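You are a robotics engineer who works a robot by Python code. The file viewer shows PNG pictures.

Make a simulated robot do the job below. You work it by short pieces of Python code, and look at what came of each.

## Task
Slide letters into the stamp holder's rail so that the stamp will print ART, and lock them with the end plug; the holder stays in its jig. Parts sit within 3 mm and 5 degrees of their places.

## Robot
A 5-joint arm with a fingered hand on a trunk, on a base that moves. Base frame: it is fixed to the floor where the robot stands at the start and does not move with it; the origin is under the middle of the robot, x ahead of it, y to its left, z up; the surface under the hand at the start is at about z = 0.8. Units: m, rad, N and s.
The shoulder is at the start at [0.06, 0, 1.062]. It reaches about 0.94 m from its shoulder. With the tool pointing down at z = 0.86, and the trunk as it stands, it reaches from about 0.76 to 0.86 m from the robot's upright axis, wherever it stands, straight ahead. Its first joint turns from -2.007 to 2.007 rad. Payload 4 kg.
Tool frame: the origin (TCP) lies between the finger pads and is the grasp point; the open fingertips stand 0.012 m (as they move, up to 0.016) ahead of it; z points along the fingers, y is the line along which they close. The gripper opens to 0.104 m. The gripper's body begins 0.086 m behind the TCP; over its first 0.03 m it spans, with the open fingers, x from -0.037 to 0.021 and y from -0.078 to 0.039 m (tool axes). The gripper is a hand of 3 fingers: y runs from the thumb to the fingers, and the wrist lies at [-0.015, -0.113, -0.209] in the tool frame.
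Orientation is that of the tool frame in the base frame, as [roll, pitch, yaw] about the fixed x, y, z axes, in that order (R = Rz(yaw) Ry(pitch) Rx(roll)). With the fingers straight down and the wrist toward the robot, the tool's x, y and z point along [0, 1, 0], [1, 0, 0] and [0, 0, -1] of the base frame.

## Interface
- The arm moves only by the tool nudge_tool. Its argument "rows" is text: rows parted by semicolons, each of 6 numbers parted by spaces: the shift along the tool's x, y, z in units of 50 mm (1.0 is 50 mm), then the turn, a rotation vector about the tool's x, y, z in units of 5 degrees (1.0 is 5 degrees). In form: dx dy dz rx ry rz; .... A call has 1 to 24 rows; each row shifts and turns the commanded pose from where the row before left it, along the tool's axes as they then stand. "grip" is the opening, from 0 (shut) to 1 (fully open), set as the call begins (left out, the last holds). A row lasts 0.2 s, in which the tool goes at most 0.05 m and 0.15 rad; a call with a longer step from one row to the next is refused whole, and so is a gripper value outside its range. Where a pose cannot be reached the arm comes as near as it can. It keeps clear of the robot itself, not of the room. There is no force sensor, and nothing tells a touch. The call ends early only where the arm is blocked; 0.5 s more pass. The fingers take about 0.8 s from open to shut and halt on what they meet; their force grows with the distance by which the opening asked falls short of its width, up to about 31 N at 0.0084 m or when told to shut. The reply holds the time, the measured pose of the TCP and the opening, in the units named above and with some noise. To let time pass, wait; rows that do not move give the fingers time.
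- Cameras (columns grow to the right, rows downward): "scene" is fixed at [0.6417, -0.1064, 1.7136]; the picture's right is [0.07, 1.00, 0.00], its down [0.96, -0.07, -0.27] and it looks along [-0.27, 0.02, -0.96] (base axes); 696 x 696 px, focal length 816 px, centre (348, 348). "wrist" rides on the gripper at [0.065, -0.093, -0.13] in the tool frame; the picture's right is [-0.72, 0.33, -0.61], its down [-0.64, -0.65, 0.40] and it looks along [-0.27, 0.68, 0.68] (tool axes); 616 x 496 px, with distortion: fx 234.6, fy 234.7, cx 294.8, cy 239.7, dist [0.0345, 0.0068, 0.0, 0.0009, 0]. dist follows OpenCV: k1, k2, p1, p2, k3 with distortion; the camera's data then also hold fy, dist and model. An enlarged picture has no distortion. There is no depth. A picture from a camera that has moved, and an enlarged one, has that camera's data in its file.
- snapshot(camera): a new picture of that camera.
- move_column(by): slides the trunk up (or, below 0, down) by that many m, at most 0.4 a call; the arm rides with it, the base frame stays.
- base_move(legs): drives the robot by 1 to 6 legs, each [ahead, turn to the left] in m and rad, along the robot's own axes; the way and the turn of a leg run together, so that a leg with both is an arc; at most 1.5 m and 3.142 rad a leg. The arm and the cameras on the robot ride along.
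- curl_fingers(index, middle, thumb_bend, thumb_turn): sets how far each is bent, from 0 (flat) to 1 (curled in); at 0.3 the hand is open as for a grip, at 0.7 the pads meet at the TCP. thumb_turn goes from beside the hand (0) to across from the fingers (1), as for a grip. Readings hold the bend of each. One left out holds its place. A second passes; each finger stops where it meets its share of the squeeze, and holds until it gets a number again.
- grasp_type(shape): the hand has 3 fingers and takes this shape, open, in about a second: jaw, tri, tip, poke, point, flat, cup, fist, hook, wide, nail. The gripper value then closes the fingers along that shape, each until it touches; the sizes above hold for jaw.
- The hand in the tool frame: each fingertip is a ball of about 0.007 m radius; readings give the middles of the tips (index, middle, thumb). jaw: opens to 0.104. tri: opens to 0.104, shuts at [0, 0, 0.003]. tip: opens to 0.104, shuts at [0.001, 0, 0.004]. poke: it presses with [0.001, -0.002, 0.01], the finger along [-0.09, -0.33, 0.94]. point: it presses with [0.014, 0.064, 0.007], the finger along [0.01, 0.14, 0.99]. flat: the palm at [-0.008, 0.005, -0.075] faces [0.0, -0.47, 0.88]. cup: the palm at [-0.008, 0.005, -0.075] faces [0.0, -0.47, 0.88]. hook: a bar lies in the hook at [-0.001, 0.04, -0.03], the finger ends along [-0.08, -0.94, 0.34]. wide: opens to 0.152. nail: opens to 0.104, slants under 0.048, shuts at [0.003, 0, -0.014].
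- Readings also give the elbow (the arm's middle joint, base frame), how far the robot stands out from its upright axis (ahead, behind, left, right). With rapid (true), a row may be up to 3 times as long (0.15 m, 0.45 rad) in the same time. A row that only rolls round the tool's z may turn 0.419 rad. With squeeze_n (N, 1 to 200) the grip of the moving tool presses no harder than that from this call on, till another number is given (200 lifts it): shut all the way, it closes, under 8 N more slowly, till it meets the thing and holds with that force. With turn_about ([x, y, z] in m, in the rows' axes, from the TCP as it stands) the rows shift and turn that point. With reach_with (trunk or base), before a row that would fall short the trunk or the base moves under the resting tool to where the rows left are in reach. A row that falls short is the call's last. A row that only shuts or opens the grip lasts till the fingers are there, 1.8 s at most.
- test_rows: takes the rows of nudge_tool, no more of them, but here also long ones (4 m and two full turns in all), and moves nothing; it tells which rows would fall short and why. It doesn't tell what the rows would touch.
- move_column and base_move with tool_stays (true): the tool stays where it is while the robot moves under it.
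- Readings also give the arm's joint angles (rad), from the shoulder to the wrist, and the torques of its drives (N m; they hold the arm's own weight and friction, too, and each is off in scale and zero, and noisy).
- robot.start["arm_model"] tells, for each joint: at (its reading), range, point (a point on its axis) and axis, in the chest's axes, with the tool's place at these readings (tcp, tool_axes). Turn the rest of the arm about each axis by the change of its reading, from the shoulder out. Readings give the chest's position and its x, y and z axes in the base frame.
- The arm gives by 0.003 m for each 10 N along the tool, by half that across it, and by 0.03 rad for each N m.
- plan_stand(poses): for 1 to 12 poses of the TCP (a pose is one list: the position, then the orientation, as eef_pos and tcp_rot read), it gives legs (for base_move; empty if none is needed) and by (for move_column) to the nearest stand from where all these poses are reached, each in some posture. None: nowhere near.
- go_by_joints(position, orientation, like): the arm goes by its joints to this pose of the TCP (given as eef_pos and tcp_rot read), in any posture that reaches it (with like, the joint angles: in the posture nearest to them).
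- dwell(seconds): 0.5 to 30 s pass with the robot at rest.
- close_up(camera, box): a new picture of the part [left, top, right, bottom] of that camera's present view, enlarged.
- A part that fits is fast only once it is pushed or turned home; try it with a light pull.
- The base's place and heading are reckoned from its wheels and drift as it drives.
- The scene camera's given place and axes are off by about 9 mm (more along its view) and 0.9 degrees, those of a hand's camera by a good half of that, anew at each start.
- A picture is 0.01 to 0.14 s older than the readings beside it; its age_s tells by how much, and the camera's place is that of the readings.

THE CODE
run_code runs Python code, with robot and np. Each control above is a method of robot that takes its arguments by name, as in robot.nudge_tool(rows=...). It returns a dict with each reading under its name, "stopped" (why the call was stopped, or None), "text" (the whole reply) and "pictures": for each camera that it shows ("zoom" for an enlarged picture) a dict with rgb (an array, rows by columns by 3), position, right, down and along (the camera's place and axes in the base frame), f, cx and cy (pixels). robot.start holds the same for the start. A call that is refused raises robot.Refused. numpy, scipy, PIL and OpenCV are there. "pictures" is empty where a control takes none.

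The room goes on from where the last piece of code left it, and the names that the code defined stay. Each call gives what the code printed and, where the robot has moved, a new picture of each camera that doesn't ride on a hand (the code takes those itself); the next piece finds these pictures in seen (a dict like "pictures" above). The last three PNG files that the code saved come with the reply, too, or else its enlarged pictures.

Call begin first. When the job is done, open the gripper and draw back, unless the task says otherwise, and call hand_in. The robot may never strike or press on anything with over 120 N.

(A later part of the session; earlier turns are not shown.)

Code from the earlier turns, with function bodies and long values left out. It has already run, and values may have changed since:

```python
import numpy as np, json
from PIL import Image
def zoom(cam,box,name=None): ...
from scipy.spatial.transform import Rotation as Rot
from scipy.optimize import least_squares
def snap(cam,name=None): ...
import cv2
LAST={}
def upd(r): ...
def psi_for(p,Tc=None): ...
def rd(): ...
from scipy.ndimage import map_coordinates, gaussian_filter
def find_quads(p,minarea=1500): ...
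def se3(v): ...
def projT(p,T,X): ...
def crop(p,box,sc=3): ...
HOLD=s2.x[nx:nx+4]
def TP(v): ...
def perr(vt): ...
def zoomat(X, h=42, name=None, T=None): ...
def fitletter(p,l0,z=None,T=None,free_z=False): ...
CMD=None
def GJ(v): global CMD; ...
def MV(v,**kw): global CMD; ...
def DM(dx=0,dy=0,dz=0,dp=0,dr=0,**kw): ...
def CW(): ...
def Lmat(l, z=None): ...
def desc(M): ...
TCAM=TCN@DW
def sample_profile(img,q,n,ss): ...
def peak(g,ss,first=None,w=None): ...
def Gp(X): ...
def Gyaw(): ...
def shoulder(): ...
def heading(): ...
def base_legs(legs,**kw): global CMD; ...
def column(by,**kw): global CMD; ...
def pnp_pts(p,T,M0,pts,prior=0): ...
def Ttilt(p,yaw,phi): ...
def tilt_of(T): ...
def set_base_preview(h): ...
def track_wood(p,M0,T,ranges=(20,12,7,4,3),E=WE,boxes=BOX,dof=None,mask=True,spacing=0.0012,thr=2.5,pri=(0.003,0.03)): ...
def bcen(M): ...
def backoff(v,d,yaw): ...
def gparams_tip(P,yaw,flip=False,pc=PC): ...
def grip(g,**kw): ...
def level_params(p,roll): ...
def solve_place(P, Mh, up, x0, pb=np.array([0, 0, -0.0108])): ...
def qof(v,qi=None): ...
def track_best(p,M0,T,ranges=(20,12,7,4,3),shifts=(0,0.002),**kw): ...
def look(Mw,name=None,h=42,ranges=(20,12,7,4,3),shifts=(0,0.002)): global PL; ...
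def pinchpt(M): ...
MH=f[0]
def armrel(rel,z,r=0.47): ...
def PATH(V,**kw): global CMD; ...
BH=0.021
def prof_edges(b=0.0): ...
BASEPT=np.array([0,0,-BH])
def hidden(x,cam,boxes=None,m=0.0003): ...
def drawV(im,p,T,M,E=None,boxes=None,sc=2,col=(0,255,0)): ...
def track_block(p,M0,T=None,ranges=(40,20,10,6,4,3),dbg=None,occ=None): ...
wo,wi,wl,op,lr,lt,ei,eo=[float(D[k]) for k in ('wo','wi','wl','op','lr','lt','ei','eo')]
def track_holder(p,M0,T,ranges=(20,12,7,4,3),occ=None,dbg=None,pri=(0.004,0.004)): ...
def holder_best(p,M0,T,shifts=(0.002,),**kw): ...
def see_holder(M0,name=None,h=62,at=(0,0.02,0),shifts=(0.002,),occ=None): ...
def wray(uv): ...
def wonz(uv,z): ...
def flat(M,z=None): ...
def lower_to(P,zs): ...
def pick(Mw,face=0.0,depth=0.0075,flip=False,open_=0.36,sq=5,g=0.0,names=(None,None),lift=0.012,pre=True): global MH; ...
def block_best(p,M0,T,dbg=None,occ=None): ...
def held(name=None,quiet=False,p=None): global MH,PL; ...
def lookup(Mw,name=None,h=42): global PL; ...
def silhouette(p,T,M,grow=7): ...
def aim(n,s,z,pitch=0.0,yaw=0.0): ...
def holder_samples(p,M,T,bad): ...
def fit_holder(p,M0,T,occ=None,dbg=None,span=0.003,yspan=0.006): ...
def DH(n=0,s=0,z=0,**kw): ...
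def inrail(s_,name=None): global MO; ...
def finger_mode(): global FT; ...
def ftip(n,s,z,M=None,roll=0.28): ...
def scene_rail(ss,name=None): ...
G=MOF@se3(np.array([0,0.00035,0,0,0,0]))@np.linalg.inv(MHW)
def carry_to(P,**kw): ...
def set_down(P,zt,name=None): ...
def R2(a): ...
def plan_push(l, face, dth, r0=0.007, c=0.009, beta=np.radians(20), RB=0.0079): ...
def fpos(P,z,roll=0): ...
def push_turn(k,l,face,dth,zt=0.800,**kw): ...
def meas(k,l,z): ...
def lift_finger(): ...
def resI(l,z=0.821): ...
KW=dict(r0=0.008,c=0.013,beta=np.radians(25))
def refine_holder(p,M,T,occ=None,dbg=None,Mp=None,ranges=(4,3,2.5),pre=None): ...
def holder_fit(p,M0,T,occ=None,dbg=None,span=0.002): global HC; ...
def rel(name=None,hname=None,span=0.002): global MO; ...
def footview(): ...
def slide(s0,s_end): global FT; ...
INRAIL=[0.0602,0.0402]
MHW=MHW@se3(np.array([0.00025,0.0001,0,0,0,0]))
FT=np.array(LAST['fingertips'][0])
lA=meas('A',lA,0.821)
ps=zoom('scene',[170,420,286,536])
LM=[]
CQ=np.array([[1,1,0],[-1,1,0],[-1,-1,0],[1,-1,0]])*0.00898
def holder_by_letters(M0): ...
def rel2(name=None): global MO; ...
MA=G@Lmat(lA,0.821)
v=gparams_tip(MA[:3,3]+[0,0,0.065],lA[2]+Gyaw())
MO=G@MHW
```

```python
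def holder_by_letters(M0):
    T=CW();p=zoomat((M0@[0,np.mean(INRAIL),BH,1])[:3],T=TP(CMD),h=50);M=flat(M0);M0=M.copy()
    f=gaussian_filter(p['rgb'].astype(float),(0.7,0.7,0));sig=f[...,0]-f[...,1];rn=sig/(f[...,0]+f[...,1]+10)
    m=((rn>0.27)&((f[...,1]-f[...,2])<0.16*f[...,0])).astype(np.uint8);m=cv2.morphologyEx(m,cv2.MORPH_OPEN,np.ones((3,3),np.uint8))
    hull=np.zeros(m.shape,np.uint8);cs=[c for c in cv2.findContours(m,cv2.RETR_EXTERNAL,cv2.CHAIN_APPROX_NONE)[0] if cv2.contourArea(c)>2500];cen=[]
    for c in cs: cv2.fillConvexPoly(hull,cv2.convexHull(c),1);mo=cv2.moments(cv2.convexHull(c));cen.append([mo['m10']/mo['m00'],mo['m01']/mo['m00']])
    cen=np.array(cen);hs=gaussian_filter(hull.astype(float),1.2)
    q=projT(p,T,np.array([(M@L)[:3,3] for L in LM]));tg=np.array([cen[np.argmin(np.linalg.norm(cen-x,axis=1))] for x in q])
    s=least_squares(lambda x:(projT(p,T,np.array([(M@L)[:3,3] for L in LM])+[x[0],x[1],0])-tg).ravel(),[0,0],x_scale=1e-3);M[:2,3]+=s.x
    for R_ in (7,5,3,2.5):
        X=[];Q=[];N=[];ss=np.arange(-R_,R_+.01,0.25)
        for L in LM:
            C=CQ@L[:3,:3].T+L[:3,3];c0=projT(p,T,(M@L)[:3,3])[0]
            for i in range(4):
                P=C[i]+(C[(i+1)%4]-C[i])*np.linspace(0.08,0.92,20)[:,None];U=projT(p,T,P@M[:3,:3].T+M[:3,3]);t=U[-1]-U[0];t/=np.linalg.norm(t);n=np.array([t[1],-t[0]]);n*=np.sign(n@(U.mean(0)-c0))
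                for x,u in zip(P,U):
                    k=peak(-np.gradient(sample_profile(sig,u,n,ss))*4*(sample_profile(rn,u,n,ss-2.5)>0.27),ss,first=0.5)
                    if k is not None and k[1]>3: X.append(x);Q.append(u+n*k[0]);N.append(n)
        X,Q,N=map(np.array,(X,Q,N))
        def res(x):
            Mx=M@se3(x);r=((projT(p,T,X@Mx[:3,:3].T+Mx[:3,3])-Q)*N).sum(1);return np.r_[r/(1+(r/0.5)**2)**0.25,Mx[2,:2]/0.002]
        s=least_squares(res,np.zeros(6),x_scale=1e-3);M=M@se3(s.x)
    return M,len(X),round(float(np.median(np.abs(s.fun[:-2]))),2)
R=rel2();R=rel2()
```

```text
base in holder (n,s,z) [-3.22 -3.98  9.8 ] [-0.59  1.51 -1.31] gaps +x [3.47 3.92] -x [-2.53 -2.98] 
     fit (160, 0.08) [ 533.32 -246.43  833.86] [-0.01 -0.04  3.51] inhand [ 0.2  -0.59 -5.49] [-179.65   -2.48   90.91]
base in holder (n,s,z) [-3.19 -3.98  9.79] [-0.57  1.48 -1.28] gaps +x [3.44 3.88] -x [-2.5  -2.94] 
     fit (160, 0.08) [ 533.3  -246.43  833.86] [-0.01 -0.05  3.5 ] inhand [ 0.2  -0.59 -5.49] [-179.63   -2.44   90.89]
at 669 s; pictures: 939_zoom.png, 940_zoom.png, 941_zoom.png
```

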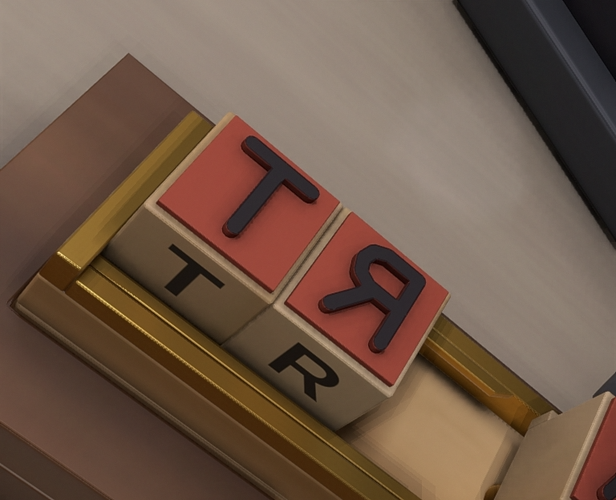

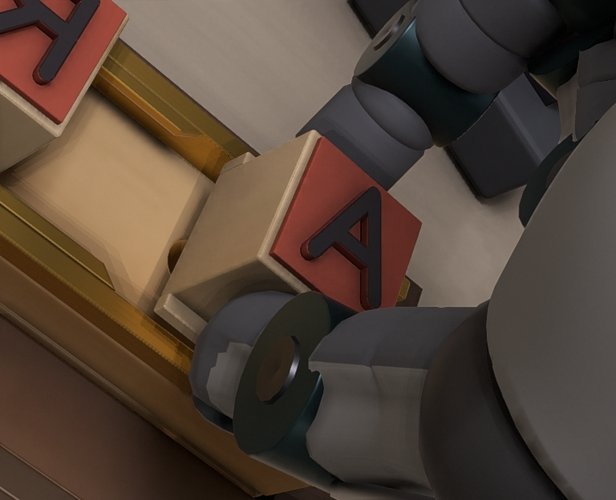

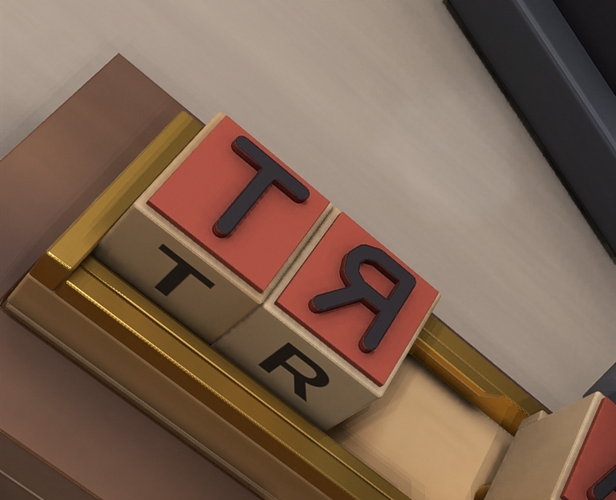

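```python
MV(aim(-0.0012,-0.005,0.0095,yaw=-0.005),step=0.001);R=rel2()
DH(n=-0.0011-R[0,3],z=0.0062-R[2,3],step=0.001);R=rel2();Image.fromarray(crop(PL,(60,90,360,390),3)).save('a.png')
```

```text
base in holder (n,s,z) [-1.72 -4.69  8.92] [-1.47  0.63  0.21] gaps +x [2.22 2.14] -x [-1.29 -1.21] 
     fit (160, 0.15) [ 533.83 -246.79  833.97] [-0.   -0.11  3.38] inhand [ 0.16 -0.44 -5.  ] [-179.69   -3.     90.5 ]
base in holder (n,s,z) [-1.04 -5.03  6.03] [-0.92  2.22  0.54] gaps +x [1.62 1.41] -x [-0.67 -0.47] 
     fit (160, 0.15) [ 533.42 -246.68  833.8 ] [-0.01 -0.11  3.4 ] inhand [-0.24 -0.22 -4.63] [-179.12   -4.57   90.1 ]
at 671 s; pictures: scene, a.png
```

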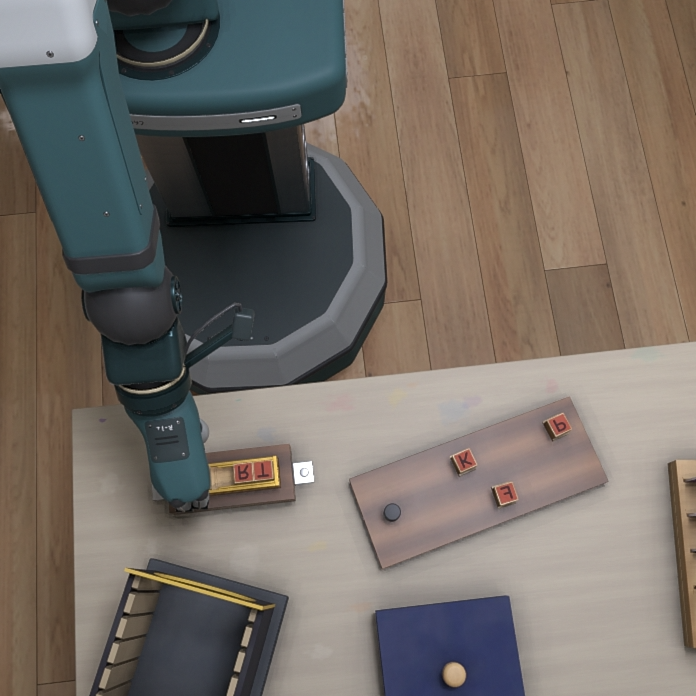

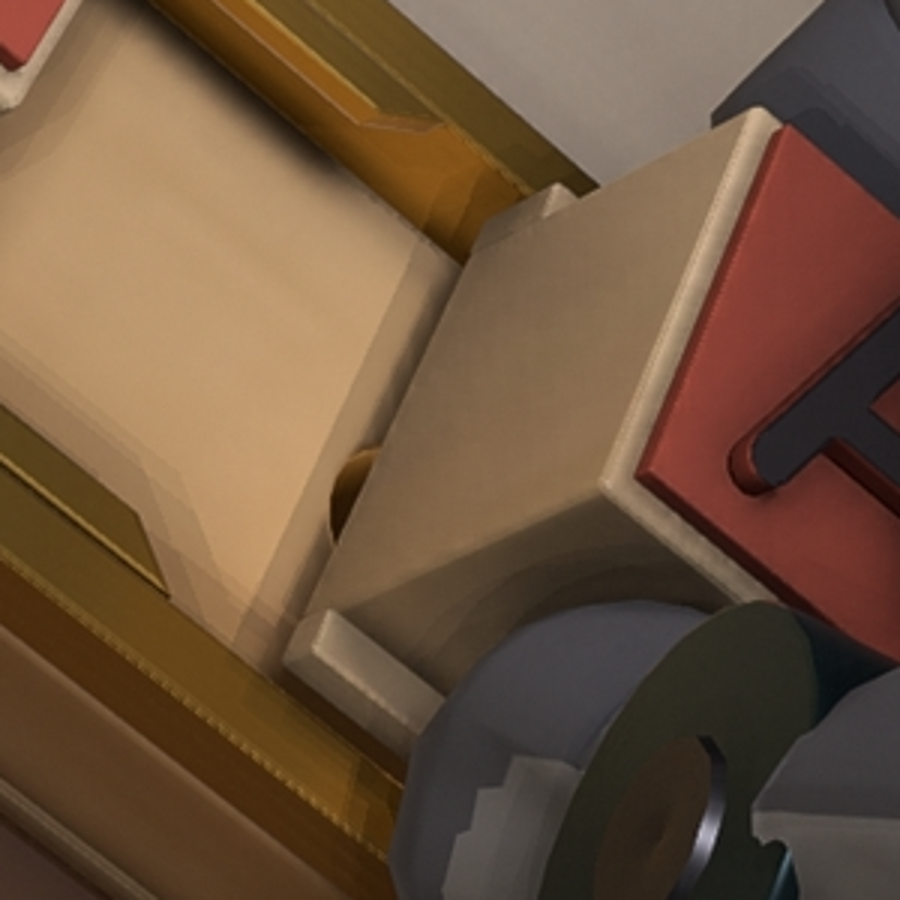

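```python
ims=[]
DH(n=0.0010,step=0.0005);R=rel2();ims.append(crop(PL,(60,90,360,390),2))
DH(z=-0.0016,step=0.0008);R=rel2();ims.append(crop(PL,(60,90,360,390),2))
if abs(Rot.from_matrix(R[:3,:3]).as_euler('xyz',degrees=True)[1])<5: DH(z=-0.0016,step=0.0008);R=rel2();ims.append(crop(PL,(60,90,360,390),2))
Image.fromarray(np.hstack(ims)).save('a.png')
```

```text
base in holder (n,s,z) [-1.12 -4.38  6.1 ] [-2.04  1.26 -0.53] gaps +x [1.5  1.67] -x [-0.57 -0.74] 
     fit (160, 0.14) [ 533.51 -247.4   833.9 ] [-0.03  0.09  3.34] inhand [ 0.11 -1.49 -4.86] [179.68  -3.85  91.25]
base in holder (n,s,z) [-2.12 -4.34  5.19] [-1.24  3.14 -0.67] gaps +x [2.5  2.71] -x [-1.54 -1.74] 
     fit (160, 0.11) [ 533.23 -246.68  833.94] [-0.01 -0.07  3.38] inhand [ 0.56 -2.08 -5.62] [-179.49   -5.56   91.31]
base in holder (n,s,z) [-1.25 -5.03  2.75] [-2.26  1.83 -0.58] gaps +x [1.63 1.81] -x [-0.69 -0.87] 
     fit (160, 0.12) [ 533.33 -246.69  834.17] [-0.01 -0.08  3.36] inhand [ 0.24 -1.62 -4.99] [179.48  -4.25  91.27]
at 673 s; pictures: scene, a.png
```

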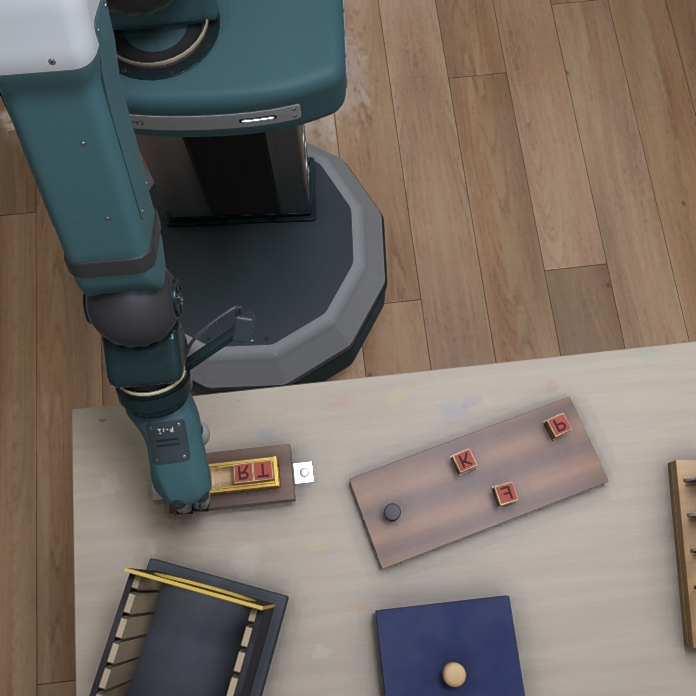

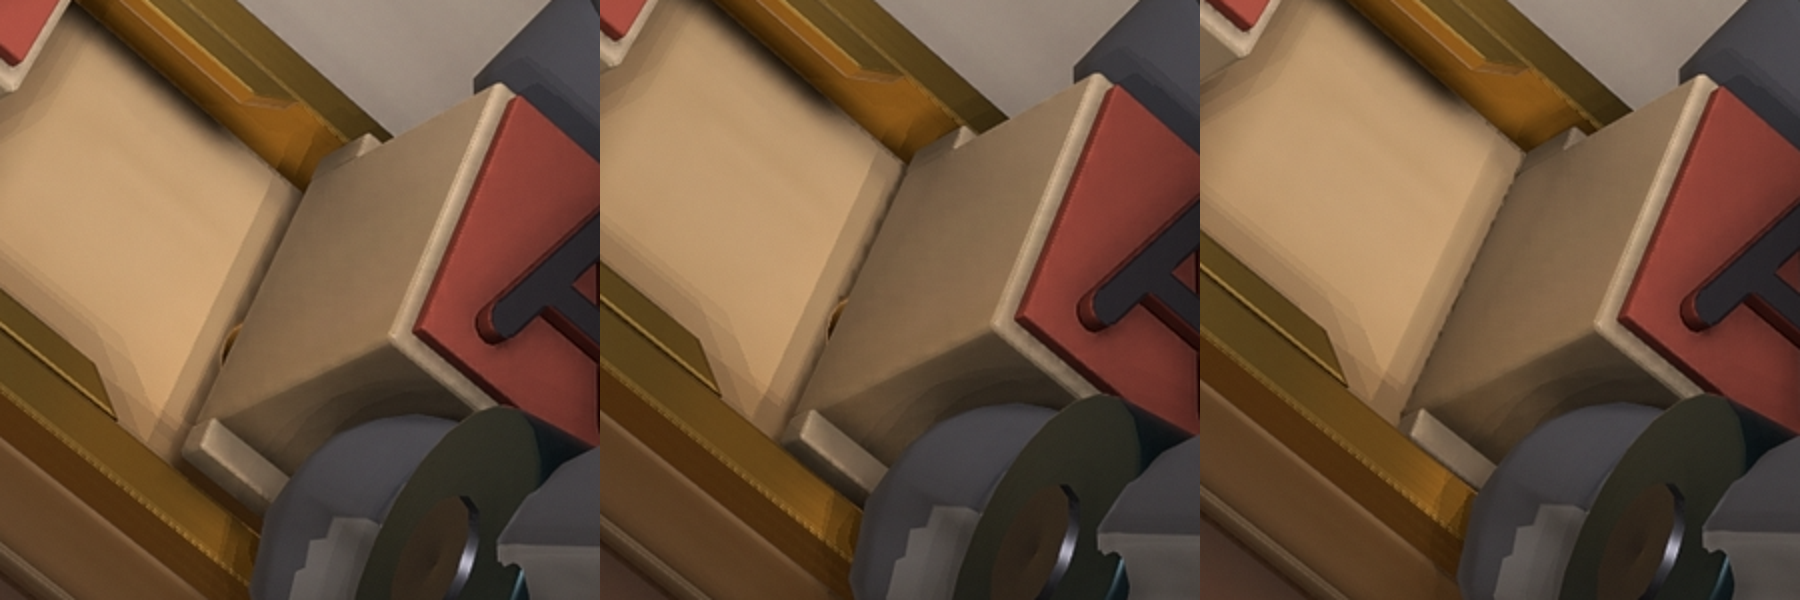

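```python
grip(0.25);grip(0.34);DM(dz=0.03,step=0.006)
M=lookup(MO@se3(np.array([0,-0.005,BH,0,0,0])),'b.png');f=holder_by_letters(MO);MO=f[0];print(f[1:],desc(MO),desc(np.linalg.inv(MO)@M))
DM(dz=0.03,dx=-0.03,step=0.015);finger_mode();rd();FT=np.array(LAST['fingertips'][0]);MOF=flat(G@MHW,0.8342)
GJ(ftip(-0.0005,-0.027,0.07));MV(ftip(-0.0005,-0.027,0.045),step=0.01);print(perr(CMD));sA=scene_rail([-0.005,0.0402,0.0602],'c.png')[0]
```

```text
grip 0.0231 [[0.0004, 0.0205, 0.0036], [-0.0079, -0.0037, -0.0481], [-0.0006, -0.0205, 0.0026]] [0.59, 0.93, 0.61, 1.0]
grip 0.0301 [[-0.0002, 0.0239, 0.0055], [-0.0079, -0.0037, -0.0481], [-0.0005, -0.0249, 0.0036]] [0.56, 0.93, 0.58, 1.0]
block ((array([ 533.44, -252.74,  854.57]), array([-0.47, -0.72,  3.17])), 0.2, 140, 'in tool', (array([-0.55, -2.71, 28.37]), array([-178.7 ,   -1.77,   90.96]))) 
(160, 0.15) (array([ 532.47, -246.66,  834.07]), array([ 0.01, -0.1 ,  3.35])) (array([ 0.65, -6.12, 20.49]), array([-0.48, -0.62, -0.19]))
[[0.0065, 0.0527, 0.0045], [-0.0095, -0.0124, -0.0451], [0.0021, -0.0787, -0.0068]]
[ 0.87 -1.31 -0.82  0.24 -0.27]
  letter n,s [ 0.33 -6.02] yaw 0.07 0.1
  letter n,s [ 0.11 40.14] yaw 0.04 0.08
  letter n,s [ 0.03 60.2 ] yaw 0.14 0.11
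at 688 s; pictures: scene, b.png, c.png
```

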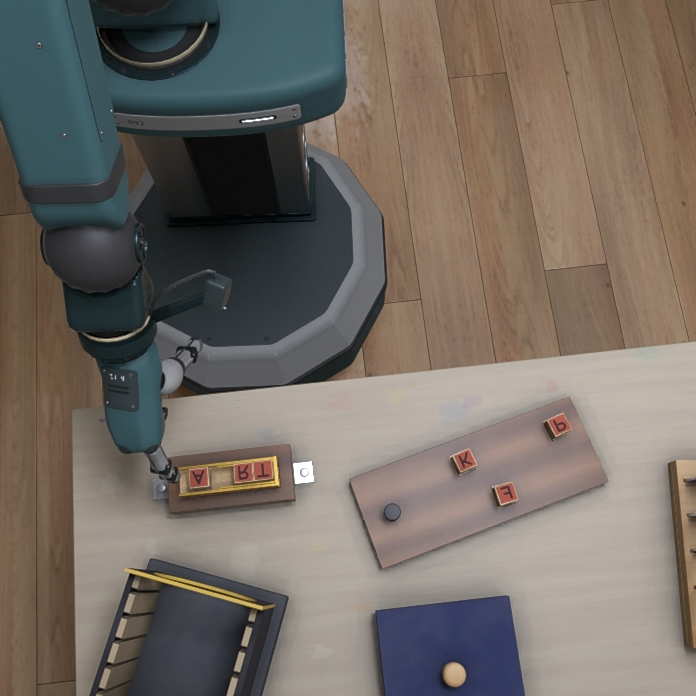

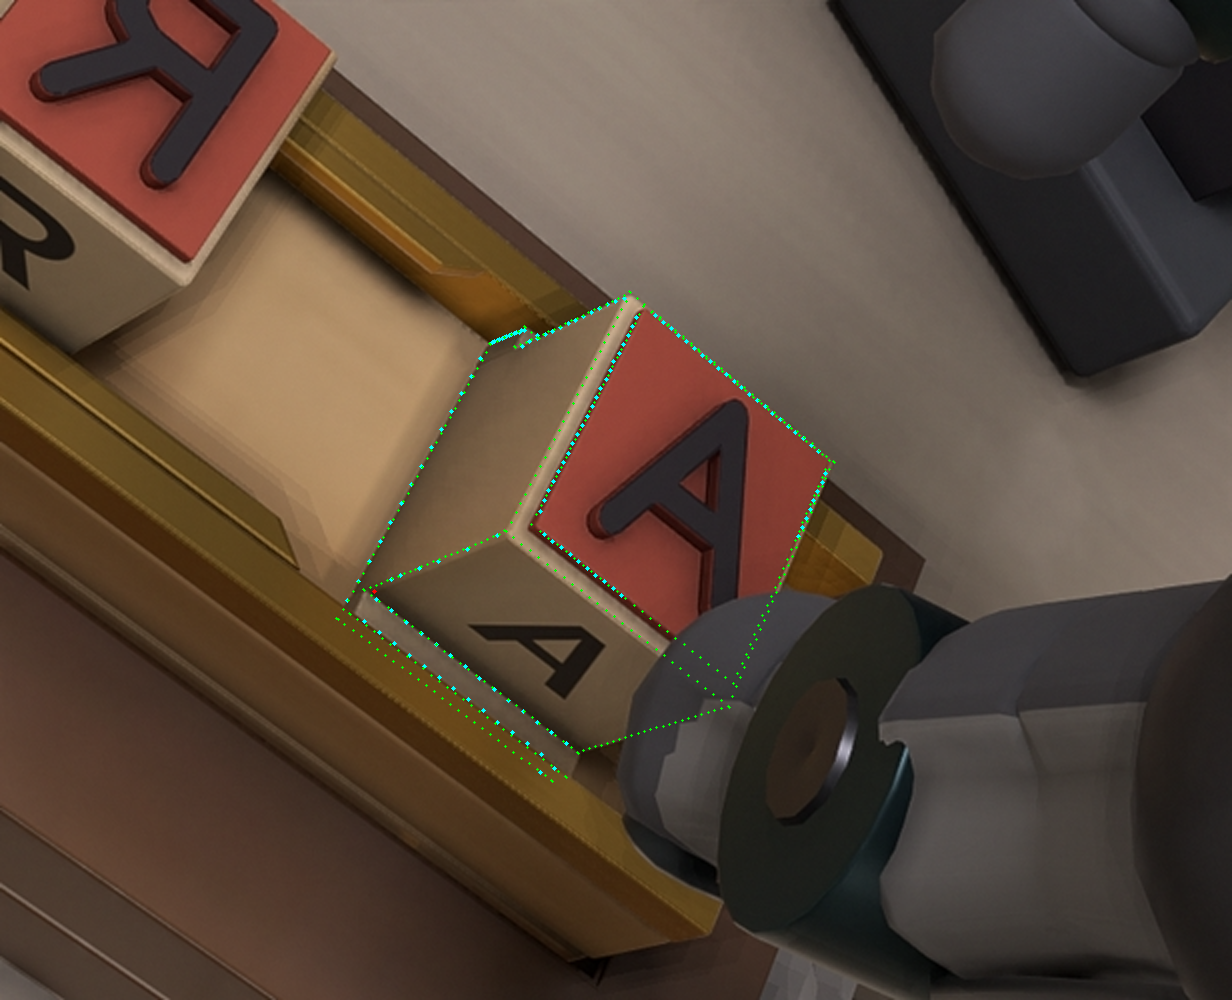

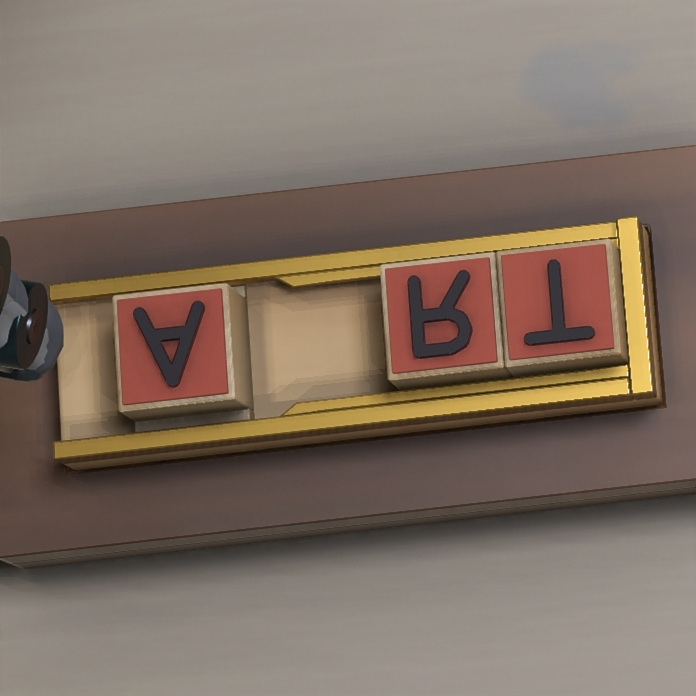

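```python
import inspect
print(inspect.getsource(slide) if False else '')
slide(-0.006,0.0202)
print(CMD)
r=scene_rail([0.0202,0.0402,0.0602],'b.png')
print(r)
```

```text
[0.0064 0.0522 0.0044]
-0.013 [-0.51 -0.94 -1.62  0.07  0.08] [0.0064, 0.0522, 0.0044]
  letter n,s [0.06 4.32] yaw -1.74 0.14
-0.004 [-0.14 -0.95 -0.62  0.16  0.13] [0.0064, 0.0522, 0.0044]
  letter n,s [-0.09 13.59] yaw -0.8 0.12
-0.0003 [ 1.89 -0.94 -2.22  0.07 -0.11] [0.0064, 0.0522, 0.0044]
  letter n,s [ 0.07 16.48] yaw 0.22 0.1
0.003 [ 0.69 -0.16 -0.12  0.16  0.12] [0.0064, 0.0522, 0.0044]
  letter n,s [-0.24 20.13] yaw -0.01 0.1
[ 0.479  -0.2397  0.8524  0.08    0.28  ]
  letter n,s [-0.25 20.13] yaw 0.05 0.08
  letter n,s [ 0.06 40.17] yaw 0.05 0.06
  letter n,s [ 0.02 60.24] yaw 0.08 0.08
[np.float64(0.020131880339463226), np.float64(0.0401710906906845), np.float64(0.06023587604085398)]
at 696 s; pictures: scene, a.png, b.png
```

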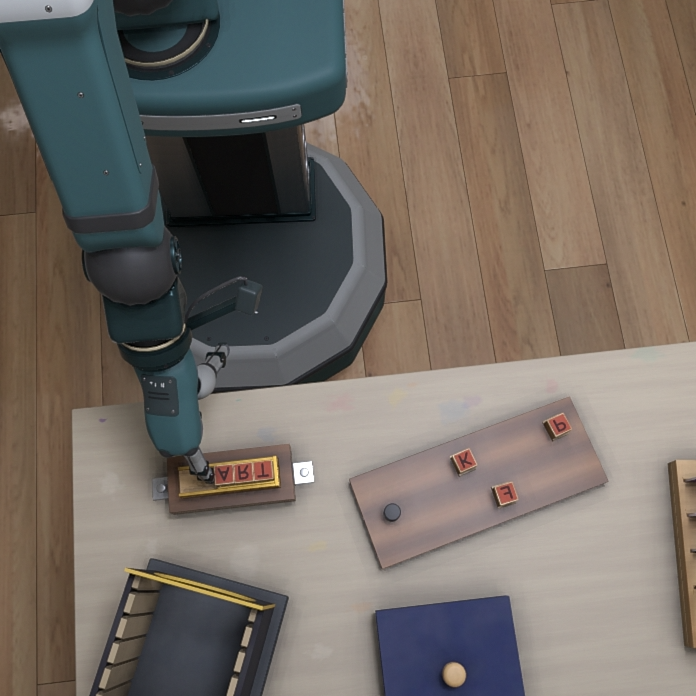

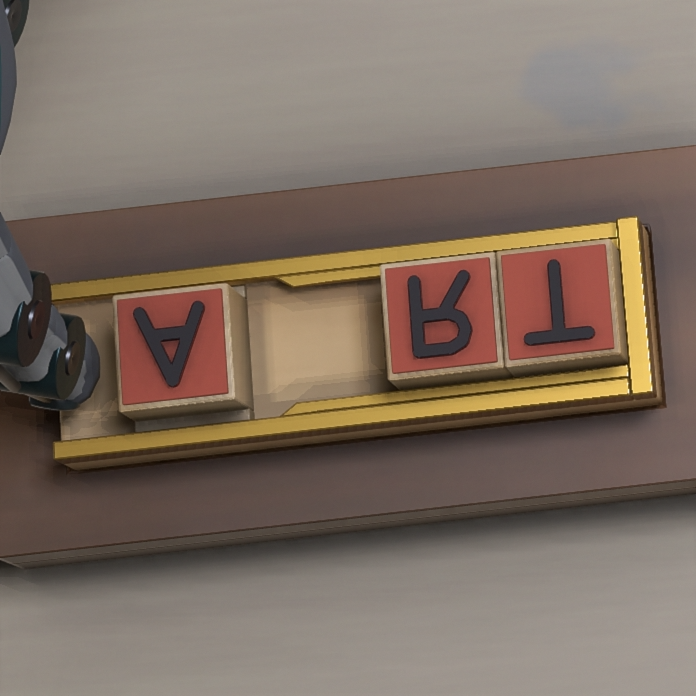

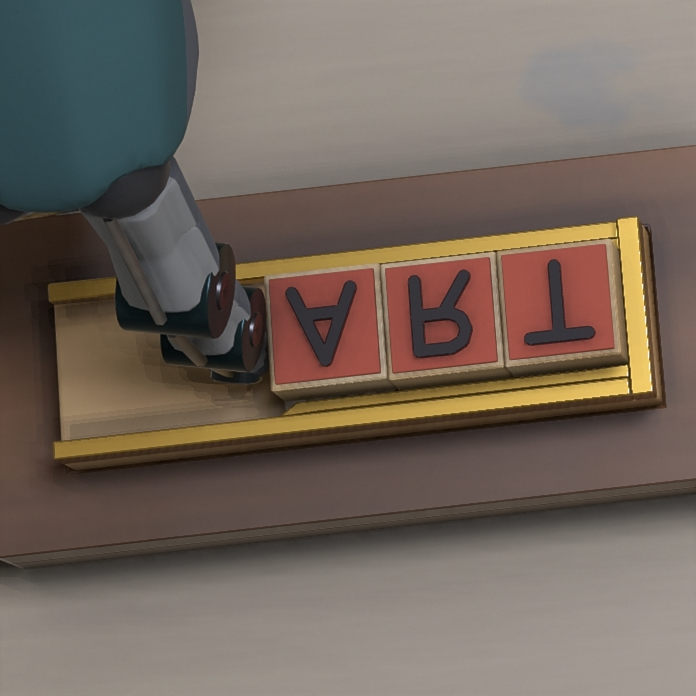

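```python
MV(ftip(-0.0005,-0.004,0.0105),step=0.003)
MV(ftip(-0.0005,-0.008,0.06),step=0.01)
INRAIL=[0.0602,0.0402,0.0202]
r=scene_rail([0.0202,0.0402,0.0602],'b.png')
zoom('scene',[360,480,424,544],'c.png')
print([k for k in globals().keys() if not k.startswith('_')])
```

```text
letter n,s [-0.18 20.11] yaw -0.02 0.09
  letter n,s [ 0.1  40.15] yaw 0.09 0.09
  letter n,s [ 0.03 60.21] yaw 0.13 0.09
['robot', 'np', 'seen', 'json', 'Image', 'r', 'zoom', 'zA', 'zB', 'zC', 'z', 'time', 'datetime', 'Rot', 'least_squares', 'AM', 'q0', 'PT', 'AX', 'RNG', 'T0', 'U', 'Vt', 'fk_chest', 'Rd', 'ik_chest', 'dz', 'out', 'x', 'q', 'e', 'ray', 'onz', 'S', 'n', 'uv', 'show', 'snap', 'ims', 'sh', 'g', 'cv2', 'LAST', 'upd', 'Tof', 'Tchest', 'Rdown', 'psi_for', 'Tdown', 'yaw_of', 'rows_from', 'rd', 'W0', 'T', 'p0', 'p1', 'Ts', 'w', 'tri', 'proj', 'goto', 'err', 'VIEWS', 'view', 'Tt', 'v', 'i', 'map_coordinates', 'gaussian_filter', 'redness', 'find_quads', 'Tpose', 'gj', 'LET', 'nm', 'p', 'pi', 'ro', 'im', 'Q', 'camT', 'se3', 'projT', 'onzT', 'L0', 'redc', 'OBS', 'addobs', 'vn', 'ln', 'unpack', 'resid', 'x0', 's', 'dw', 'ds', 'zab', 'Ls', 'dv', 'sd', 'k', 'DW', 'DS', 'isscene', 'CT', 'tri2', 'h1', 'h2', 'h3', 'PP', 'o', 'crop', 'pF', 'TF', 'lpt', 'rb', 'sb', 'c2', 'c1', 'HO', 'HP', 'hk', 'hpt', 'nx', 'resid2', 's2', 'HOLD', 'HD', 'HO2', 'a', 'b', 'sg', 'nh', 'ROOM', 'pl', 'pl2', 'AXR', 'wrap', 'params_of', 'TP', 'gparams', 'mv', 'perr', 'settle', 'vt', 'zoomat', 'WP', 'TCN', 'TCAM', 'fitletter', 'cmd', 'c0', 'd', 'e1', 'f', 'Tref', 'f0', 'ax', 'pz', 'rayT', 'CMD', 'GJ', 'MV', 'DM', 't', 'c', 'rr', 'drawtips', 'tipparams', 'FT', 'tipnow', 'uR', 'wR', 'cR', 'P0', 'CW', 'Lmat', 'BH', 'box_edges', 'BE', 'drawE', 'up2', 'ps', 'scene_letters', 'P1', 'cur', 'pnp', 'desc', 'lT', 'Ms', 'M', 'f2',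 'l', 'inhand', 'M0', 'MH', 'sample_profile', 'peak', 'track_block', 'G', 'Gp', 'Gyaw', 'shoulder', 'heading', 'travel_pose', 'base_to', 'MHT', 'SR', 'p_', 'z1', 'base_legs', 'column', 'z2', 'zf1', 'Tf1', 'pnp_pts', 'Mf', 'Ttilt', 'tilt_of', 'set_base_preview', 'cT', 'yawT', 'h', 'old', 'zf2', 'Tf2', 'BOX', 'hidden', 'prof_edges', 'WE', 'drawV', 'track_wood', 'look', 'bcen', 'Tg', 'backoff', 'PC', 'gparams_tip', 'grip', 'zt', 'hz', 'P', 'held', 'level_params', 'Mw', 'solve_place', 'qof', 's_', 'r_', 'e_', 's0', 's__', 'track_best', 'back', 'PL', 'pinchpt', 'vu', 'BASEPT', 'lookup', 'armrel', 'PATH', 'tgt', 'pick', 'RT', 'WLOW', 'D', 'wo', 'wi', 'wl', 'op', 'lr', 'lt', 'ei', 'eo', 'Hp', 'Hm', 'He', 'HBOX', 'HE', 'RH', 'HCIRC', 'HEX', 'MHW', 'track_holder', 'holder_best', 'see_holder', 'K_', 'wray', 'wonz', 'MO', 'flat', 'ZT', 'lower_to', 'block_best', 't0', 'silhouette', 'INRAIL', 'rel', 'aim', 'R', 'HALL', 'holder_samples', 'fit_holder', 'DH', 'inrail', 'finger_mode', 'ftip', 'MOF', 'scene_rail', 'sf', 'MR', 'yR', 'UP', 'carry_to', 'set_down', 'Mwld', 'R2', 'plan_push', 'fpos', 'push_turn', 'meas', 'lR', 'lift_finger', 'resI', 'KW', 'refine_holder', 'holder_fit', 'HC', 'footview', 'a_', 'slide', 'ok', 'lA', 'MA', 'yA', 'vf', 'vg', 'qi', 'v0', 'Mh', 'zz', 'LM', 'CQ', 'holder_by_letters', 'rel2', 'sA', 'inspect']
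at 699 s; pictures: scene, b.png, c.png
```

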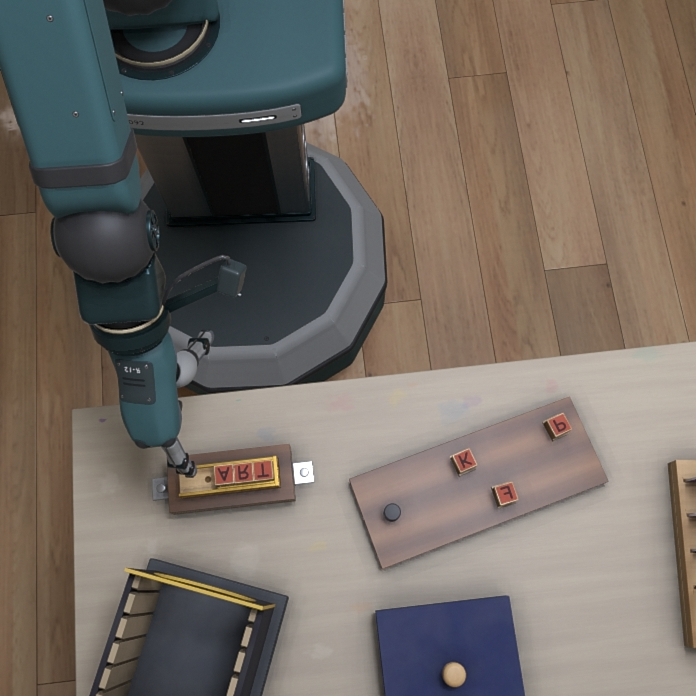

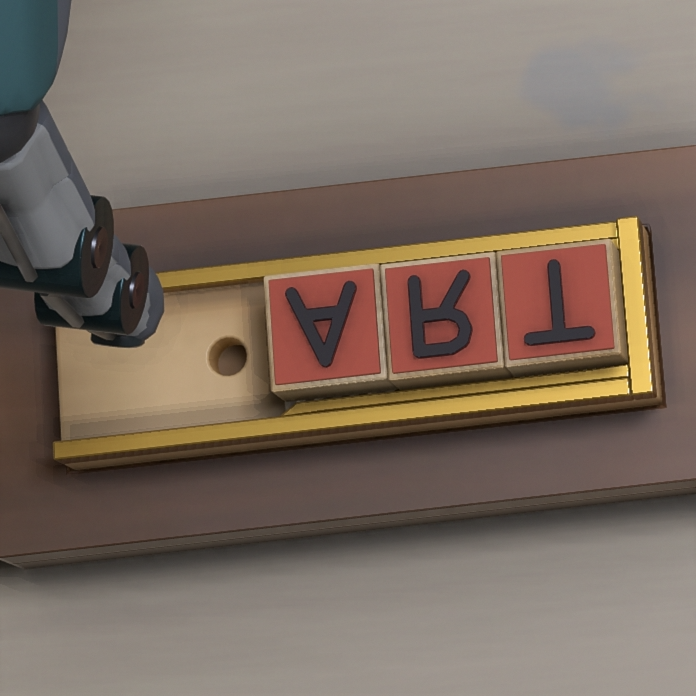

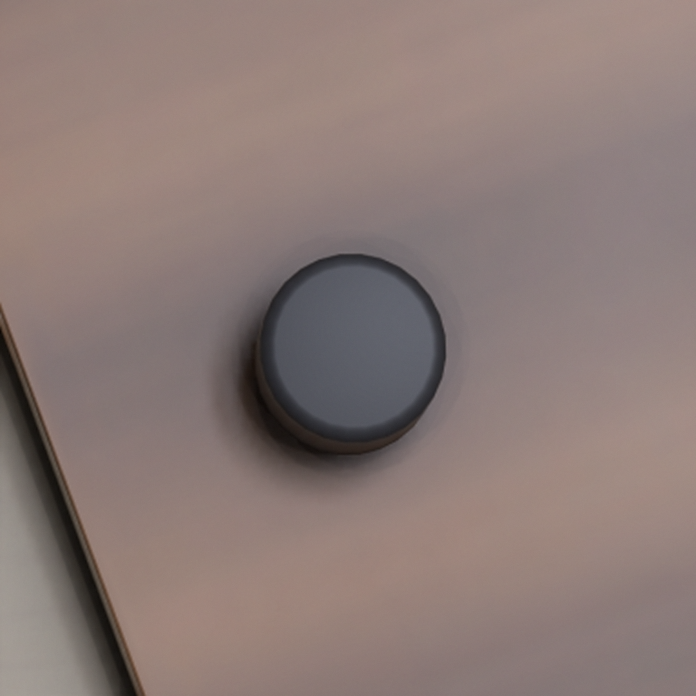

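```python
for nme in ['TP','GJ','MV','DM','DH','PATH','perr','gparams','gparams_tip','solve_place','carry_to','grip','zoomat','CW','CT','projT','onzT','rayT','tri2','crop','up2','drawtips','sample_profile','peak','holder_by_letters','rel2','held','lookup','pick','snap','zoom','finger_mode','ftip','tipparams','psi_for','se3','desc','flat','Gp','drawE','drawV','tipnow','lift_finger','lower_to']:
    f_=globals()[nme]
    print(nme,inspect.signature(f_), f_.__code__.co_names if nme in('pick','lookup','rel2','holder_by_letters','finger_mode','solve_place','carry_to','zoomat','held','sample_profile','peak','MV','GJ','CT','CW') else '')
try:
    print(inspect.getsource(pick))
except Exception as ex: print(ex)
print(CMD, rd())
print(desc(MO), desc(MOF))
print(TCAM)
```

```text
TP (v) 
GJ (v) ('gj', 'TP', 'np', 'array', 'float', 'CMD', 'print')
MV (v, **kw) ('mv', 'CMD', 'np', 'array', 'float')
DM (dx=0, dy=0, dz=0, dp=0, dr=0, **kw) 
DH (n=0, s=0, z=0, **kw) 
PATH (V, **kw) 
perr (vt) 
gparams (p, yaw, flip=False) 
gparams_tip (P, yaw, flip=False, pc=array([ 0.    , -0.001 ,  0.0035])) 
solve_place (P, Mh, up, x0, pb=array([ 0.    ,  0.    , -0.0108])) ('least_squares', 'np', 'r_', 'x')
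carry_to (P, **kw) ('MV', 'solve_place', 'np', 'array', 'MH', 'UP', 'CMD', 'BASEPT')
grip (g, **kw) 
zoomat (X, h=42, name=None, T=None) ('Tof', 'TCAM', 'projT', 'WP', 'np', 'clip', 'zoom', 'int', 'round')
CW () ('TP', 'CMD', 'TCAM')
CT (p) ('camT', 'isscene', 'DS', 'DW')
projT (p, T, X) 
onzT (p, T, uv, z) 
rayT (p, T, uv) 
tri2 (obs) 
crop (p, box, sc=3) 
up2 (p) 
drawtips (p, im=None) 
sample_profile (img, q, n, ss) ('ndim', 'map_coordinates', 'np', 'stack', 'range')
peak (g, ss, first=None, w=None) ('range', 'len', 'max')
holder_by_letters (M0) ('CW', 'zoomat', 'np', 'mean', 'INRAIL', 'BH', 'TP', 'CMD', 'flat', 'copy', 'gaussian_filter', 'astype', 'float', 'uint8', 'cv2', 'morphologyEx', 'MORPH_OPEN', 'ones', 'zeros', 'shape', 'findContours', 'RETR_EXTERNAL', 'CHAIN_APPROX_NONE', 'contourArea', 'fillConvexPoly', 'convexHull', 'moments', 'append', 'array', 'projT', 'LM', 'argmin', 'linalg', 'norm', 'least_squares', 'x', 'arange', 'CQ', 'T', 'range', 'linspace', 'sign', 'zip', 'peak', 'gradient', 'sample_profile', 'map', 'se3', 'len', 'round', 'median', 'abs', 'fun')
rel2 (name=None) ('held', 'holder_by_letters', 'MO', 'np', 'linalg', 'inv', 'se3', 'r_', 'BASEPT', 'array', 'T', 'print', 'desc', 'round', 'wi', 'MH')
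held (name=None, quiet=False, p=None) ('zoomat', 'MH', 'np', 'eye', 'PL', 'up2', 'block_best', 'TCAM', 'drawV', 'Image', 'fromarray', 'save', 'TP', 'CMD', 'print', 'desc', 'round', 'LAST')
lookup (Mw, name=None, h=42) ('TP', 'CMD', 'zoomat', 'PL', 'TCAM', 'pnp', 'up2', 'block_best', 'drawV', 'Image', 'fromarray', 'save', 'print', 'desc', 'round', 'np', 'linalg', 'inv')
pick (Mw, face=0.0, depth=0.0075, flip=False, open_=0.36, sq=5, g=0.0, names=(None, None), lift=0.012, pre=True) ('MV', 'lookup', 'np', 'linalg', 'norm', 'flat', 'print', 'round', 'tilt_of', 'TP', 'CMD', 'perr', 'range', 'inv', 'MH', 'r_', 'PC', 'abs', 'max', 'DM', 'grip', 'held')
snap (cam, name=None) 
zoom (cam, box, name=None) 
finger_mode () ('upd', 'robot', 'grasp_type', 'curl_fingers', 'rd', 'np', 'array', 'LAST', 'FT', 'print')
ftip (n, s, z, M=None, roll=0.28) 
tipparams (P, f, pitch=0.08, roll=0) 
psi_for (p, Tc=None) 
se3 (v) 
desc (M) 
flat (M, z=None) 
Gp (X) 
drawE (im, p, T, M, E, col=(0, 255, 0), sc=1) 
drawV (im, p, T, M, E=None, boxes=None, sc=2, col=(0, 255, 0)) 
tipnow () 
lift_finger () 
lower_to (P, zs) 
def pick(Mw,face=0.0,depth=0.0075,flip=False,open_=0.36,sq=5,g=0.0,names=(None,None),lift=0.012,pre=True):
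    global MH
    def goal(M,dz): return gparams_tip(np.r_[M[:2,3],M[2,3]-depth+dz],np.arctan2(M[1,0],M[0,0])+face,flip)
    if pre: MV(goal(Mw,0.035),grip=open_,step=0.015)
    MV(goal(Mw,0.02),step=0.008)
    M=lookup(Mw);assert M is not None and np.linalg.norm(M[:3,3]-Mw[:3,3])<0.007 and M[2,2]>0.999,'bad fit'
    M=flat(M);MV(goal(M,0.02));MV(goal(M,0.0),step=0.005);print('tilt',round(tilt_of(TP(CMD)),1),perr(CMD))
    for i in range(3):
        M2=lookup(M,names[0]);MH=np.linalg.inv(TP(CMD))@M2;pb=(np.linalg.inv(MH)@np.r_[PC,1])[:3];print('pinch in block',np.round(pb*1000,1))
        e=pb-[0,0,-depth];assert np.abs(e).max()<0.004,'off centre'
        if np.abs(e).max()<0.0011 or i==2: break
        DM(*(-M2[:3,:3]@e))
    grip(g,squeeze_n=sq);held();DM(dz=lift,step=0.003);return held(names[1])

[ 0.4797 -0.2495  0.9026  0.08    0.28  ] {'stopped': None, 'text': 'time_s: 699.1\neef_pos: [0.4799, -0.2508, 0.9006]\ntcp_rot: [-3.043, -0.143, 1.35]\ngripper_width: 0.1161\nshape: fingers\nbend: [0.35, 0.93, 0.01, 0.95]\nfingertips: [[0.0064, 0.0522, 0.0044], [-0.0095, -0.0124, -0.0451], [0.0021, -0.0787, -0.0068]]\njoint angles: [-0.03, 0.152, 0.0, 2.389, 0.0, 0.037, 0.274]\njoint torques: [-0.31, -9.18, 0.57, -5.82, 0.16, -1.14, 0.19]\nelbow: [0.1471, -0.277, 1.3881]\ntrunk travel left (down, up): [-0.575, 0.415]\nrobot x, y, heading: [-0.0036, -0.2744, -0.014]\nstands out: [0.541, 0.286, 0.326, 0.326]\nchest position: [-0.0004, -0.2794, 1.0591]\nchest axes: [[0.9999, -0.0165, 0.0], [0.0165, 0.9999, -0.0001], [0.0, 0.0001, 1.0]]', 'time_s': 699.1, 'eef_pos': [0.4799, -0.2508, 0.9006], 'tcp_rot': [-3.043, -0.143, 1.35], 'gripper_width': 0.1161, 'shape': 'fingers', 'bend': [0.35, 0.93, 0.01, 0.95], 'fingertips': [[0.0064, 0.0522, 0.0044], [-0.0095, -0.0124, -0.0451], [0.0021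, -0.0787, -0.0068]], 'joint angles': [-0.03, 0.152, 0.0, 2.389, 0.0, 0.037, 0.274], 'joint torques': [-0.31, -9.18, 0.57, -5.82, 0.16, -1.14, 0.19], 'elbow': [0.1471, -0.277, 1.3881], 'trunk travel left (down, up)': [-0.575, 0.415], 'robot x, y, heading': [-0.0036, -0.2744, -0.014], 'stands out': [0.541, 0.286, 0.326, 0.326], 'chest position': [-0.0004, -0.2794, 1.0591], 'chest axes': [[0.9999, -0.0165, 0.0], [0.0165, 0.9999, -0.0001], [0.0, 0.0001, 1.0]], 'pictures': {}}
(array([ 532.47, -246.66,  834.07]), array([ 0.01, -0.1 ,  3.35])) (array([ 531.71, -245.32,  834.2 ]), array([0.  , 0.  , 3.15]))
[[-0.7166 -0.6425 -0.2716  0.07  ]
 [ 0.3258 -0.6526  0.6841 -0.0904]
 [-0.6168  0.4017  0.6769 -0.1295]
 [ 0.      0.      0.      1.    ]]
at 699 s; pictures: scene
```

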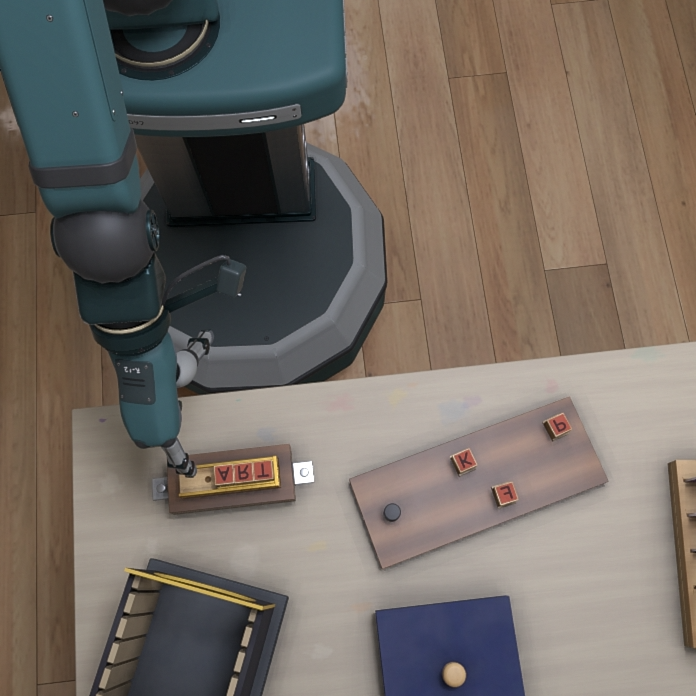

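```python
DM(dz=0.03,step=0.015)
upd(robot.grasp_type(shape='tip'));grip(0.36)
PW=np.array([0.574,-0.057,0.829]);PO=Gp(PW);print(PO)
def vpl(P): return gparams_tip(np.array(P),psi_for(P))
v=vpl(np.r_[PO[:2],0.93]);print(v)
MV(v,step=0.025)
GJ(vpl(np.r_[PO[:2],0.89]))
pa=zoomat(PO,T=TP(CMD),name='a.png');Ta=CW()
MV(vpl(np.r_[PO[:2],0.852]),step=0.01)
pb_=zoomat(PO,T=TP(CMD),name='b.png');Tb=CW()
snap('wrist','c.png');print(perr(CMD))
```

```text
grip 0.0378 [[0.0001, 0.026, 0.0034], [-0.0092, -0.0036, -0.0472], [0.0001, -0.0262, 0.0031]] [0.55, 0.93, 0.55, 1.0]
[ 0.5757 -0.0542  0.829 ]
[ 0.5766 -0.0538  0.9335  0.      0.    ]
[-0.51 -0.52  0.5  -0.03  0.11]
at 708 s; pictures: scene, a.png, b.png, c.png
```

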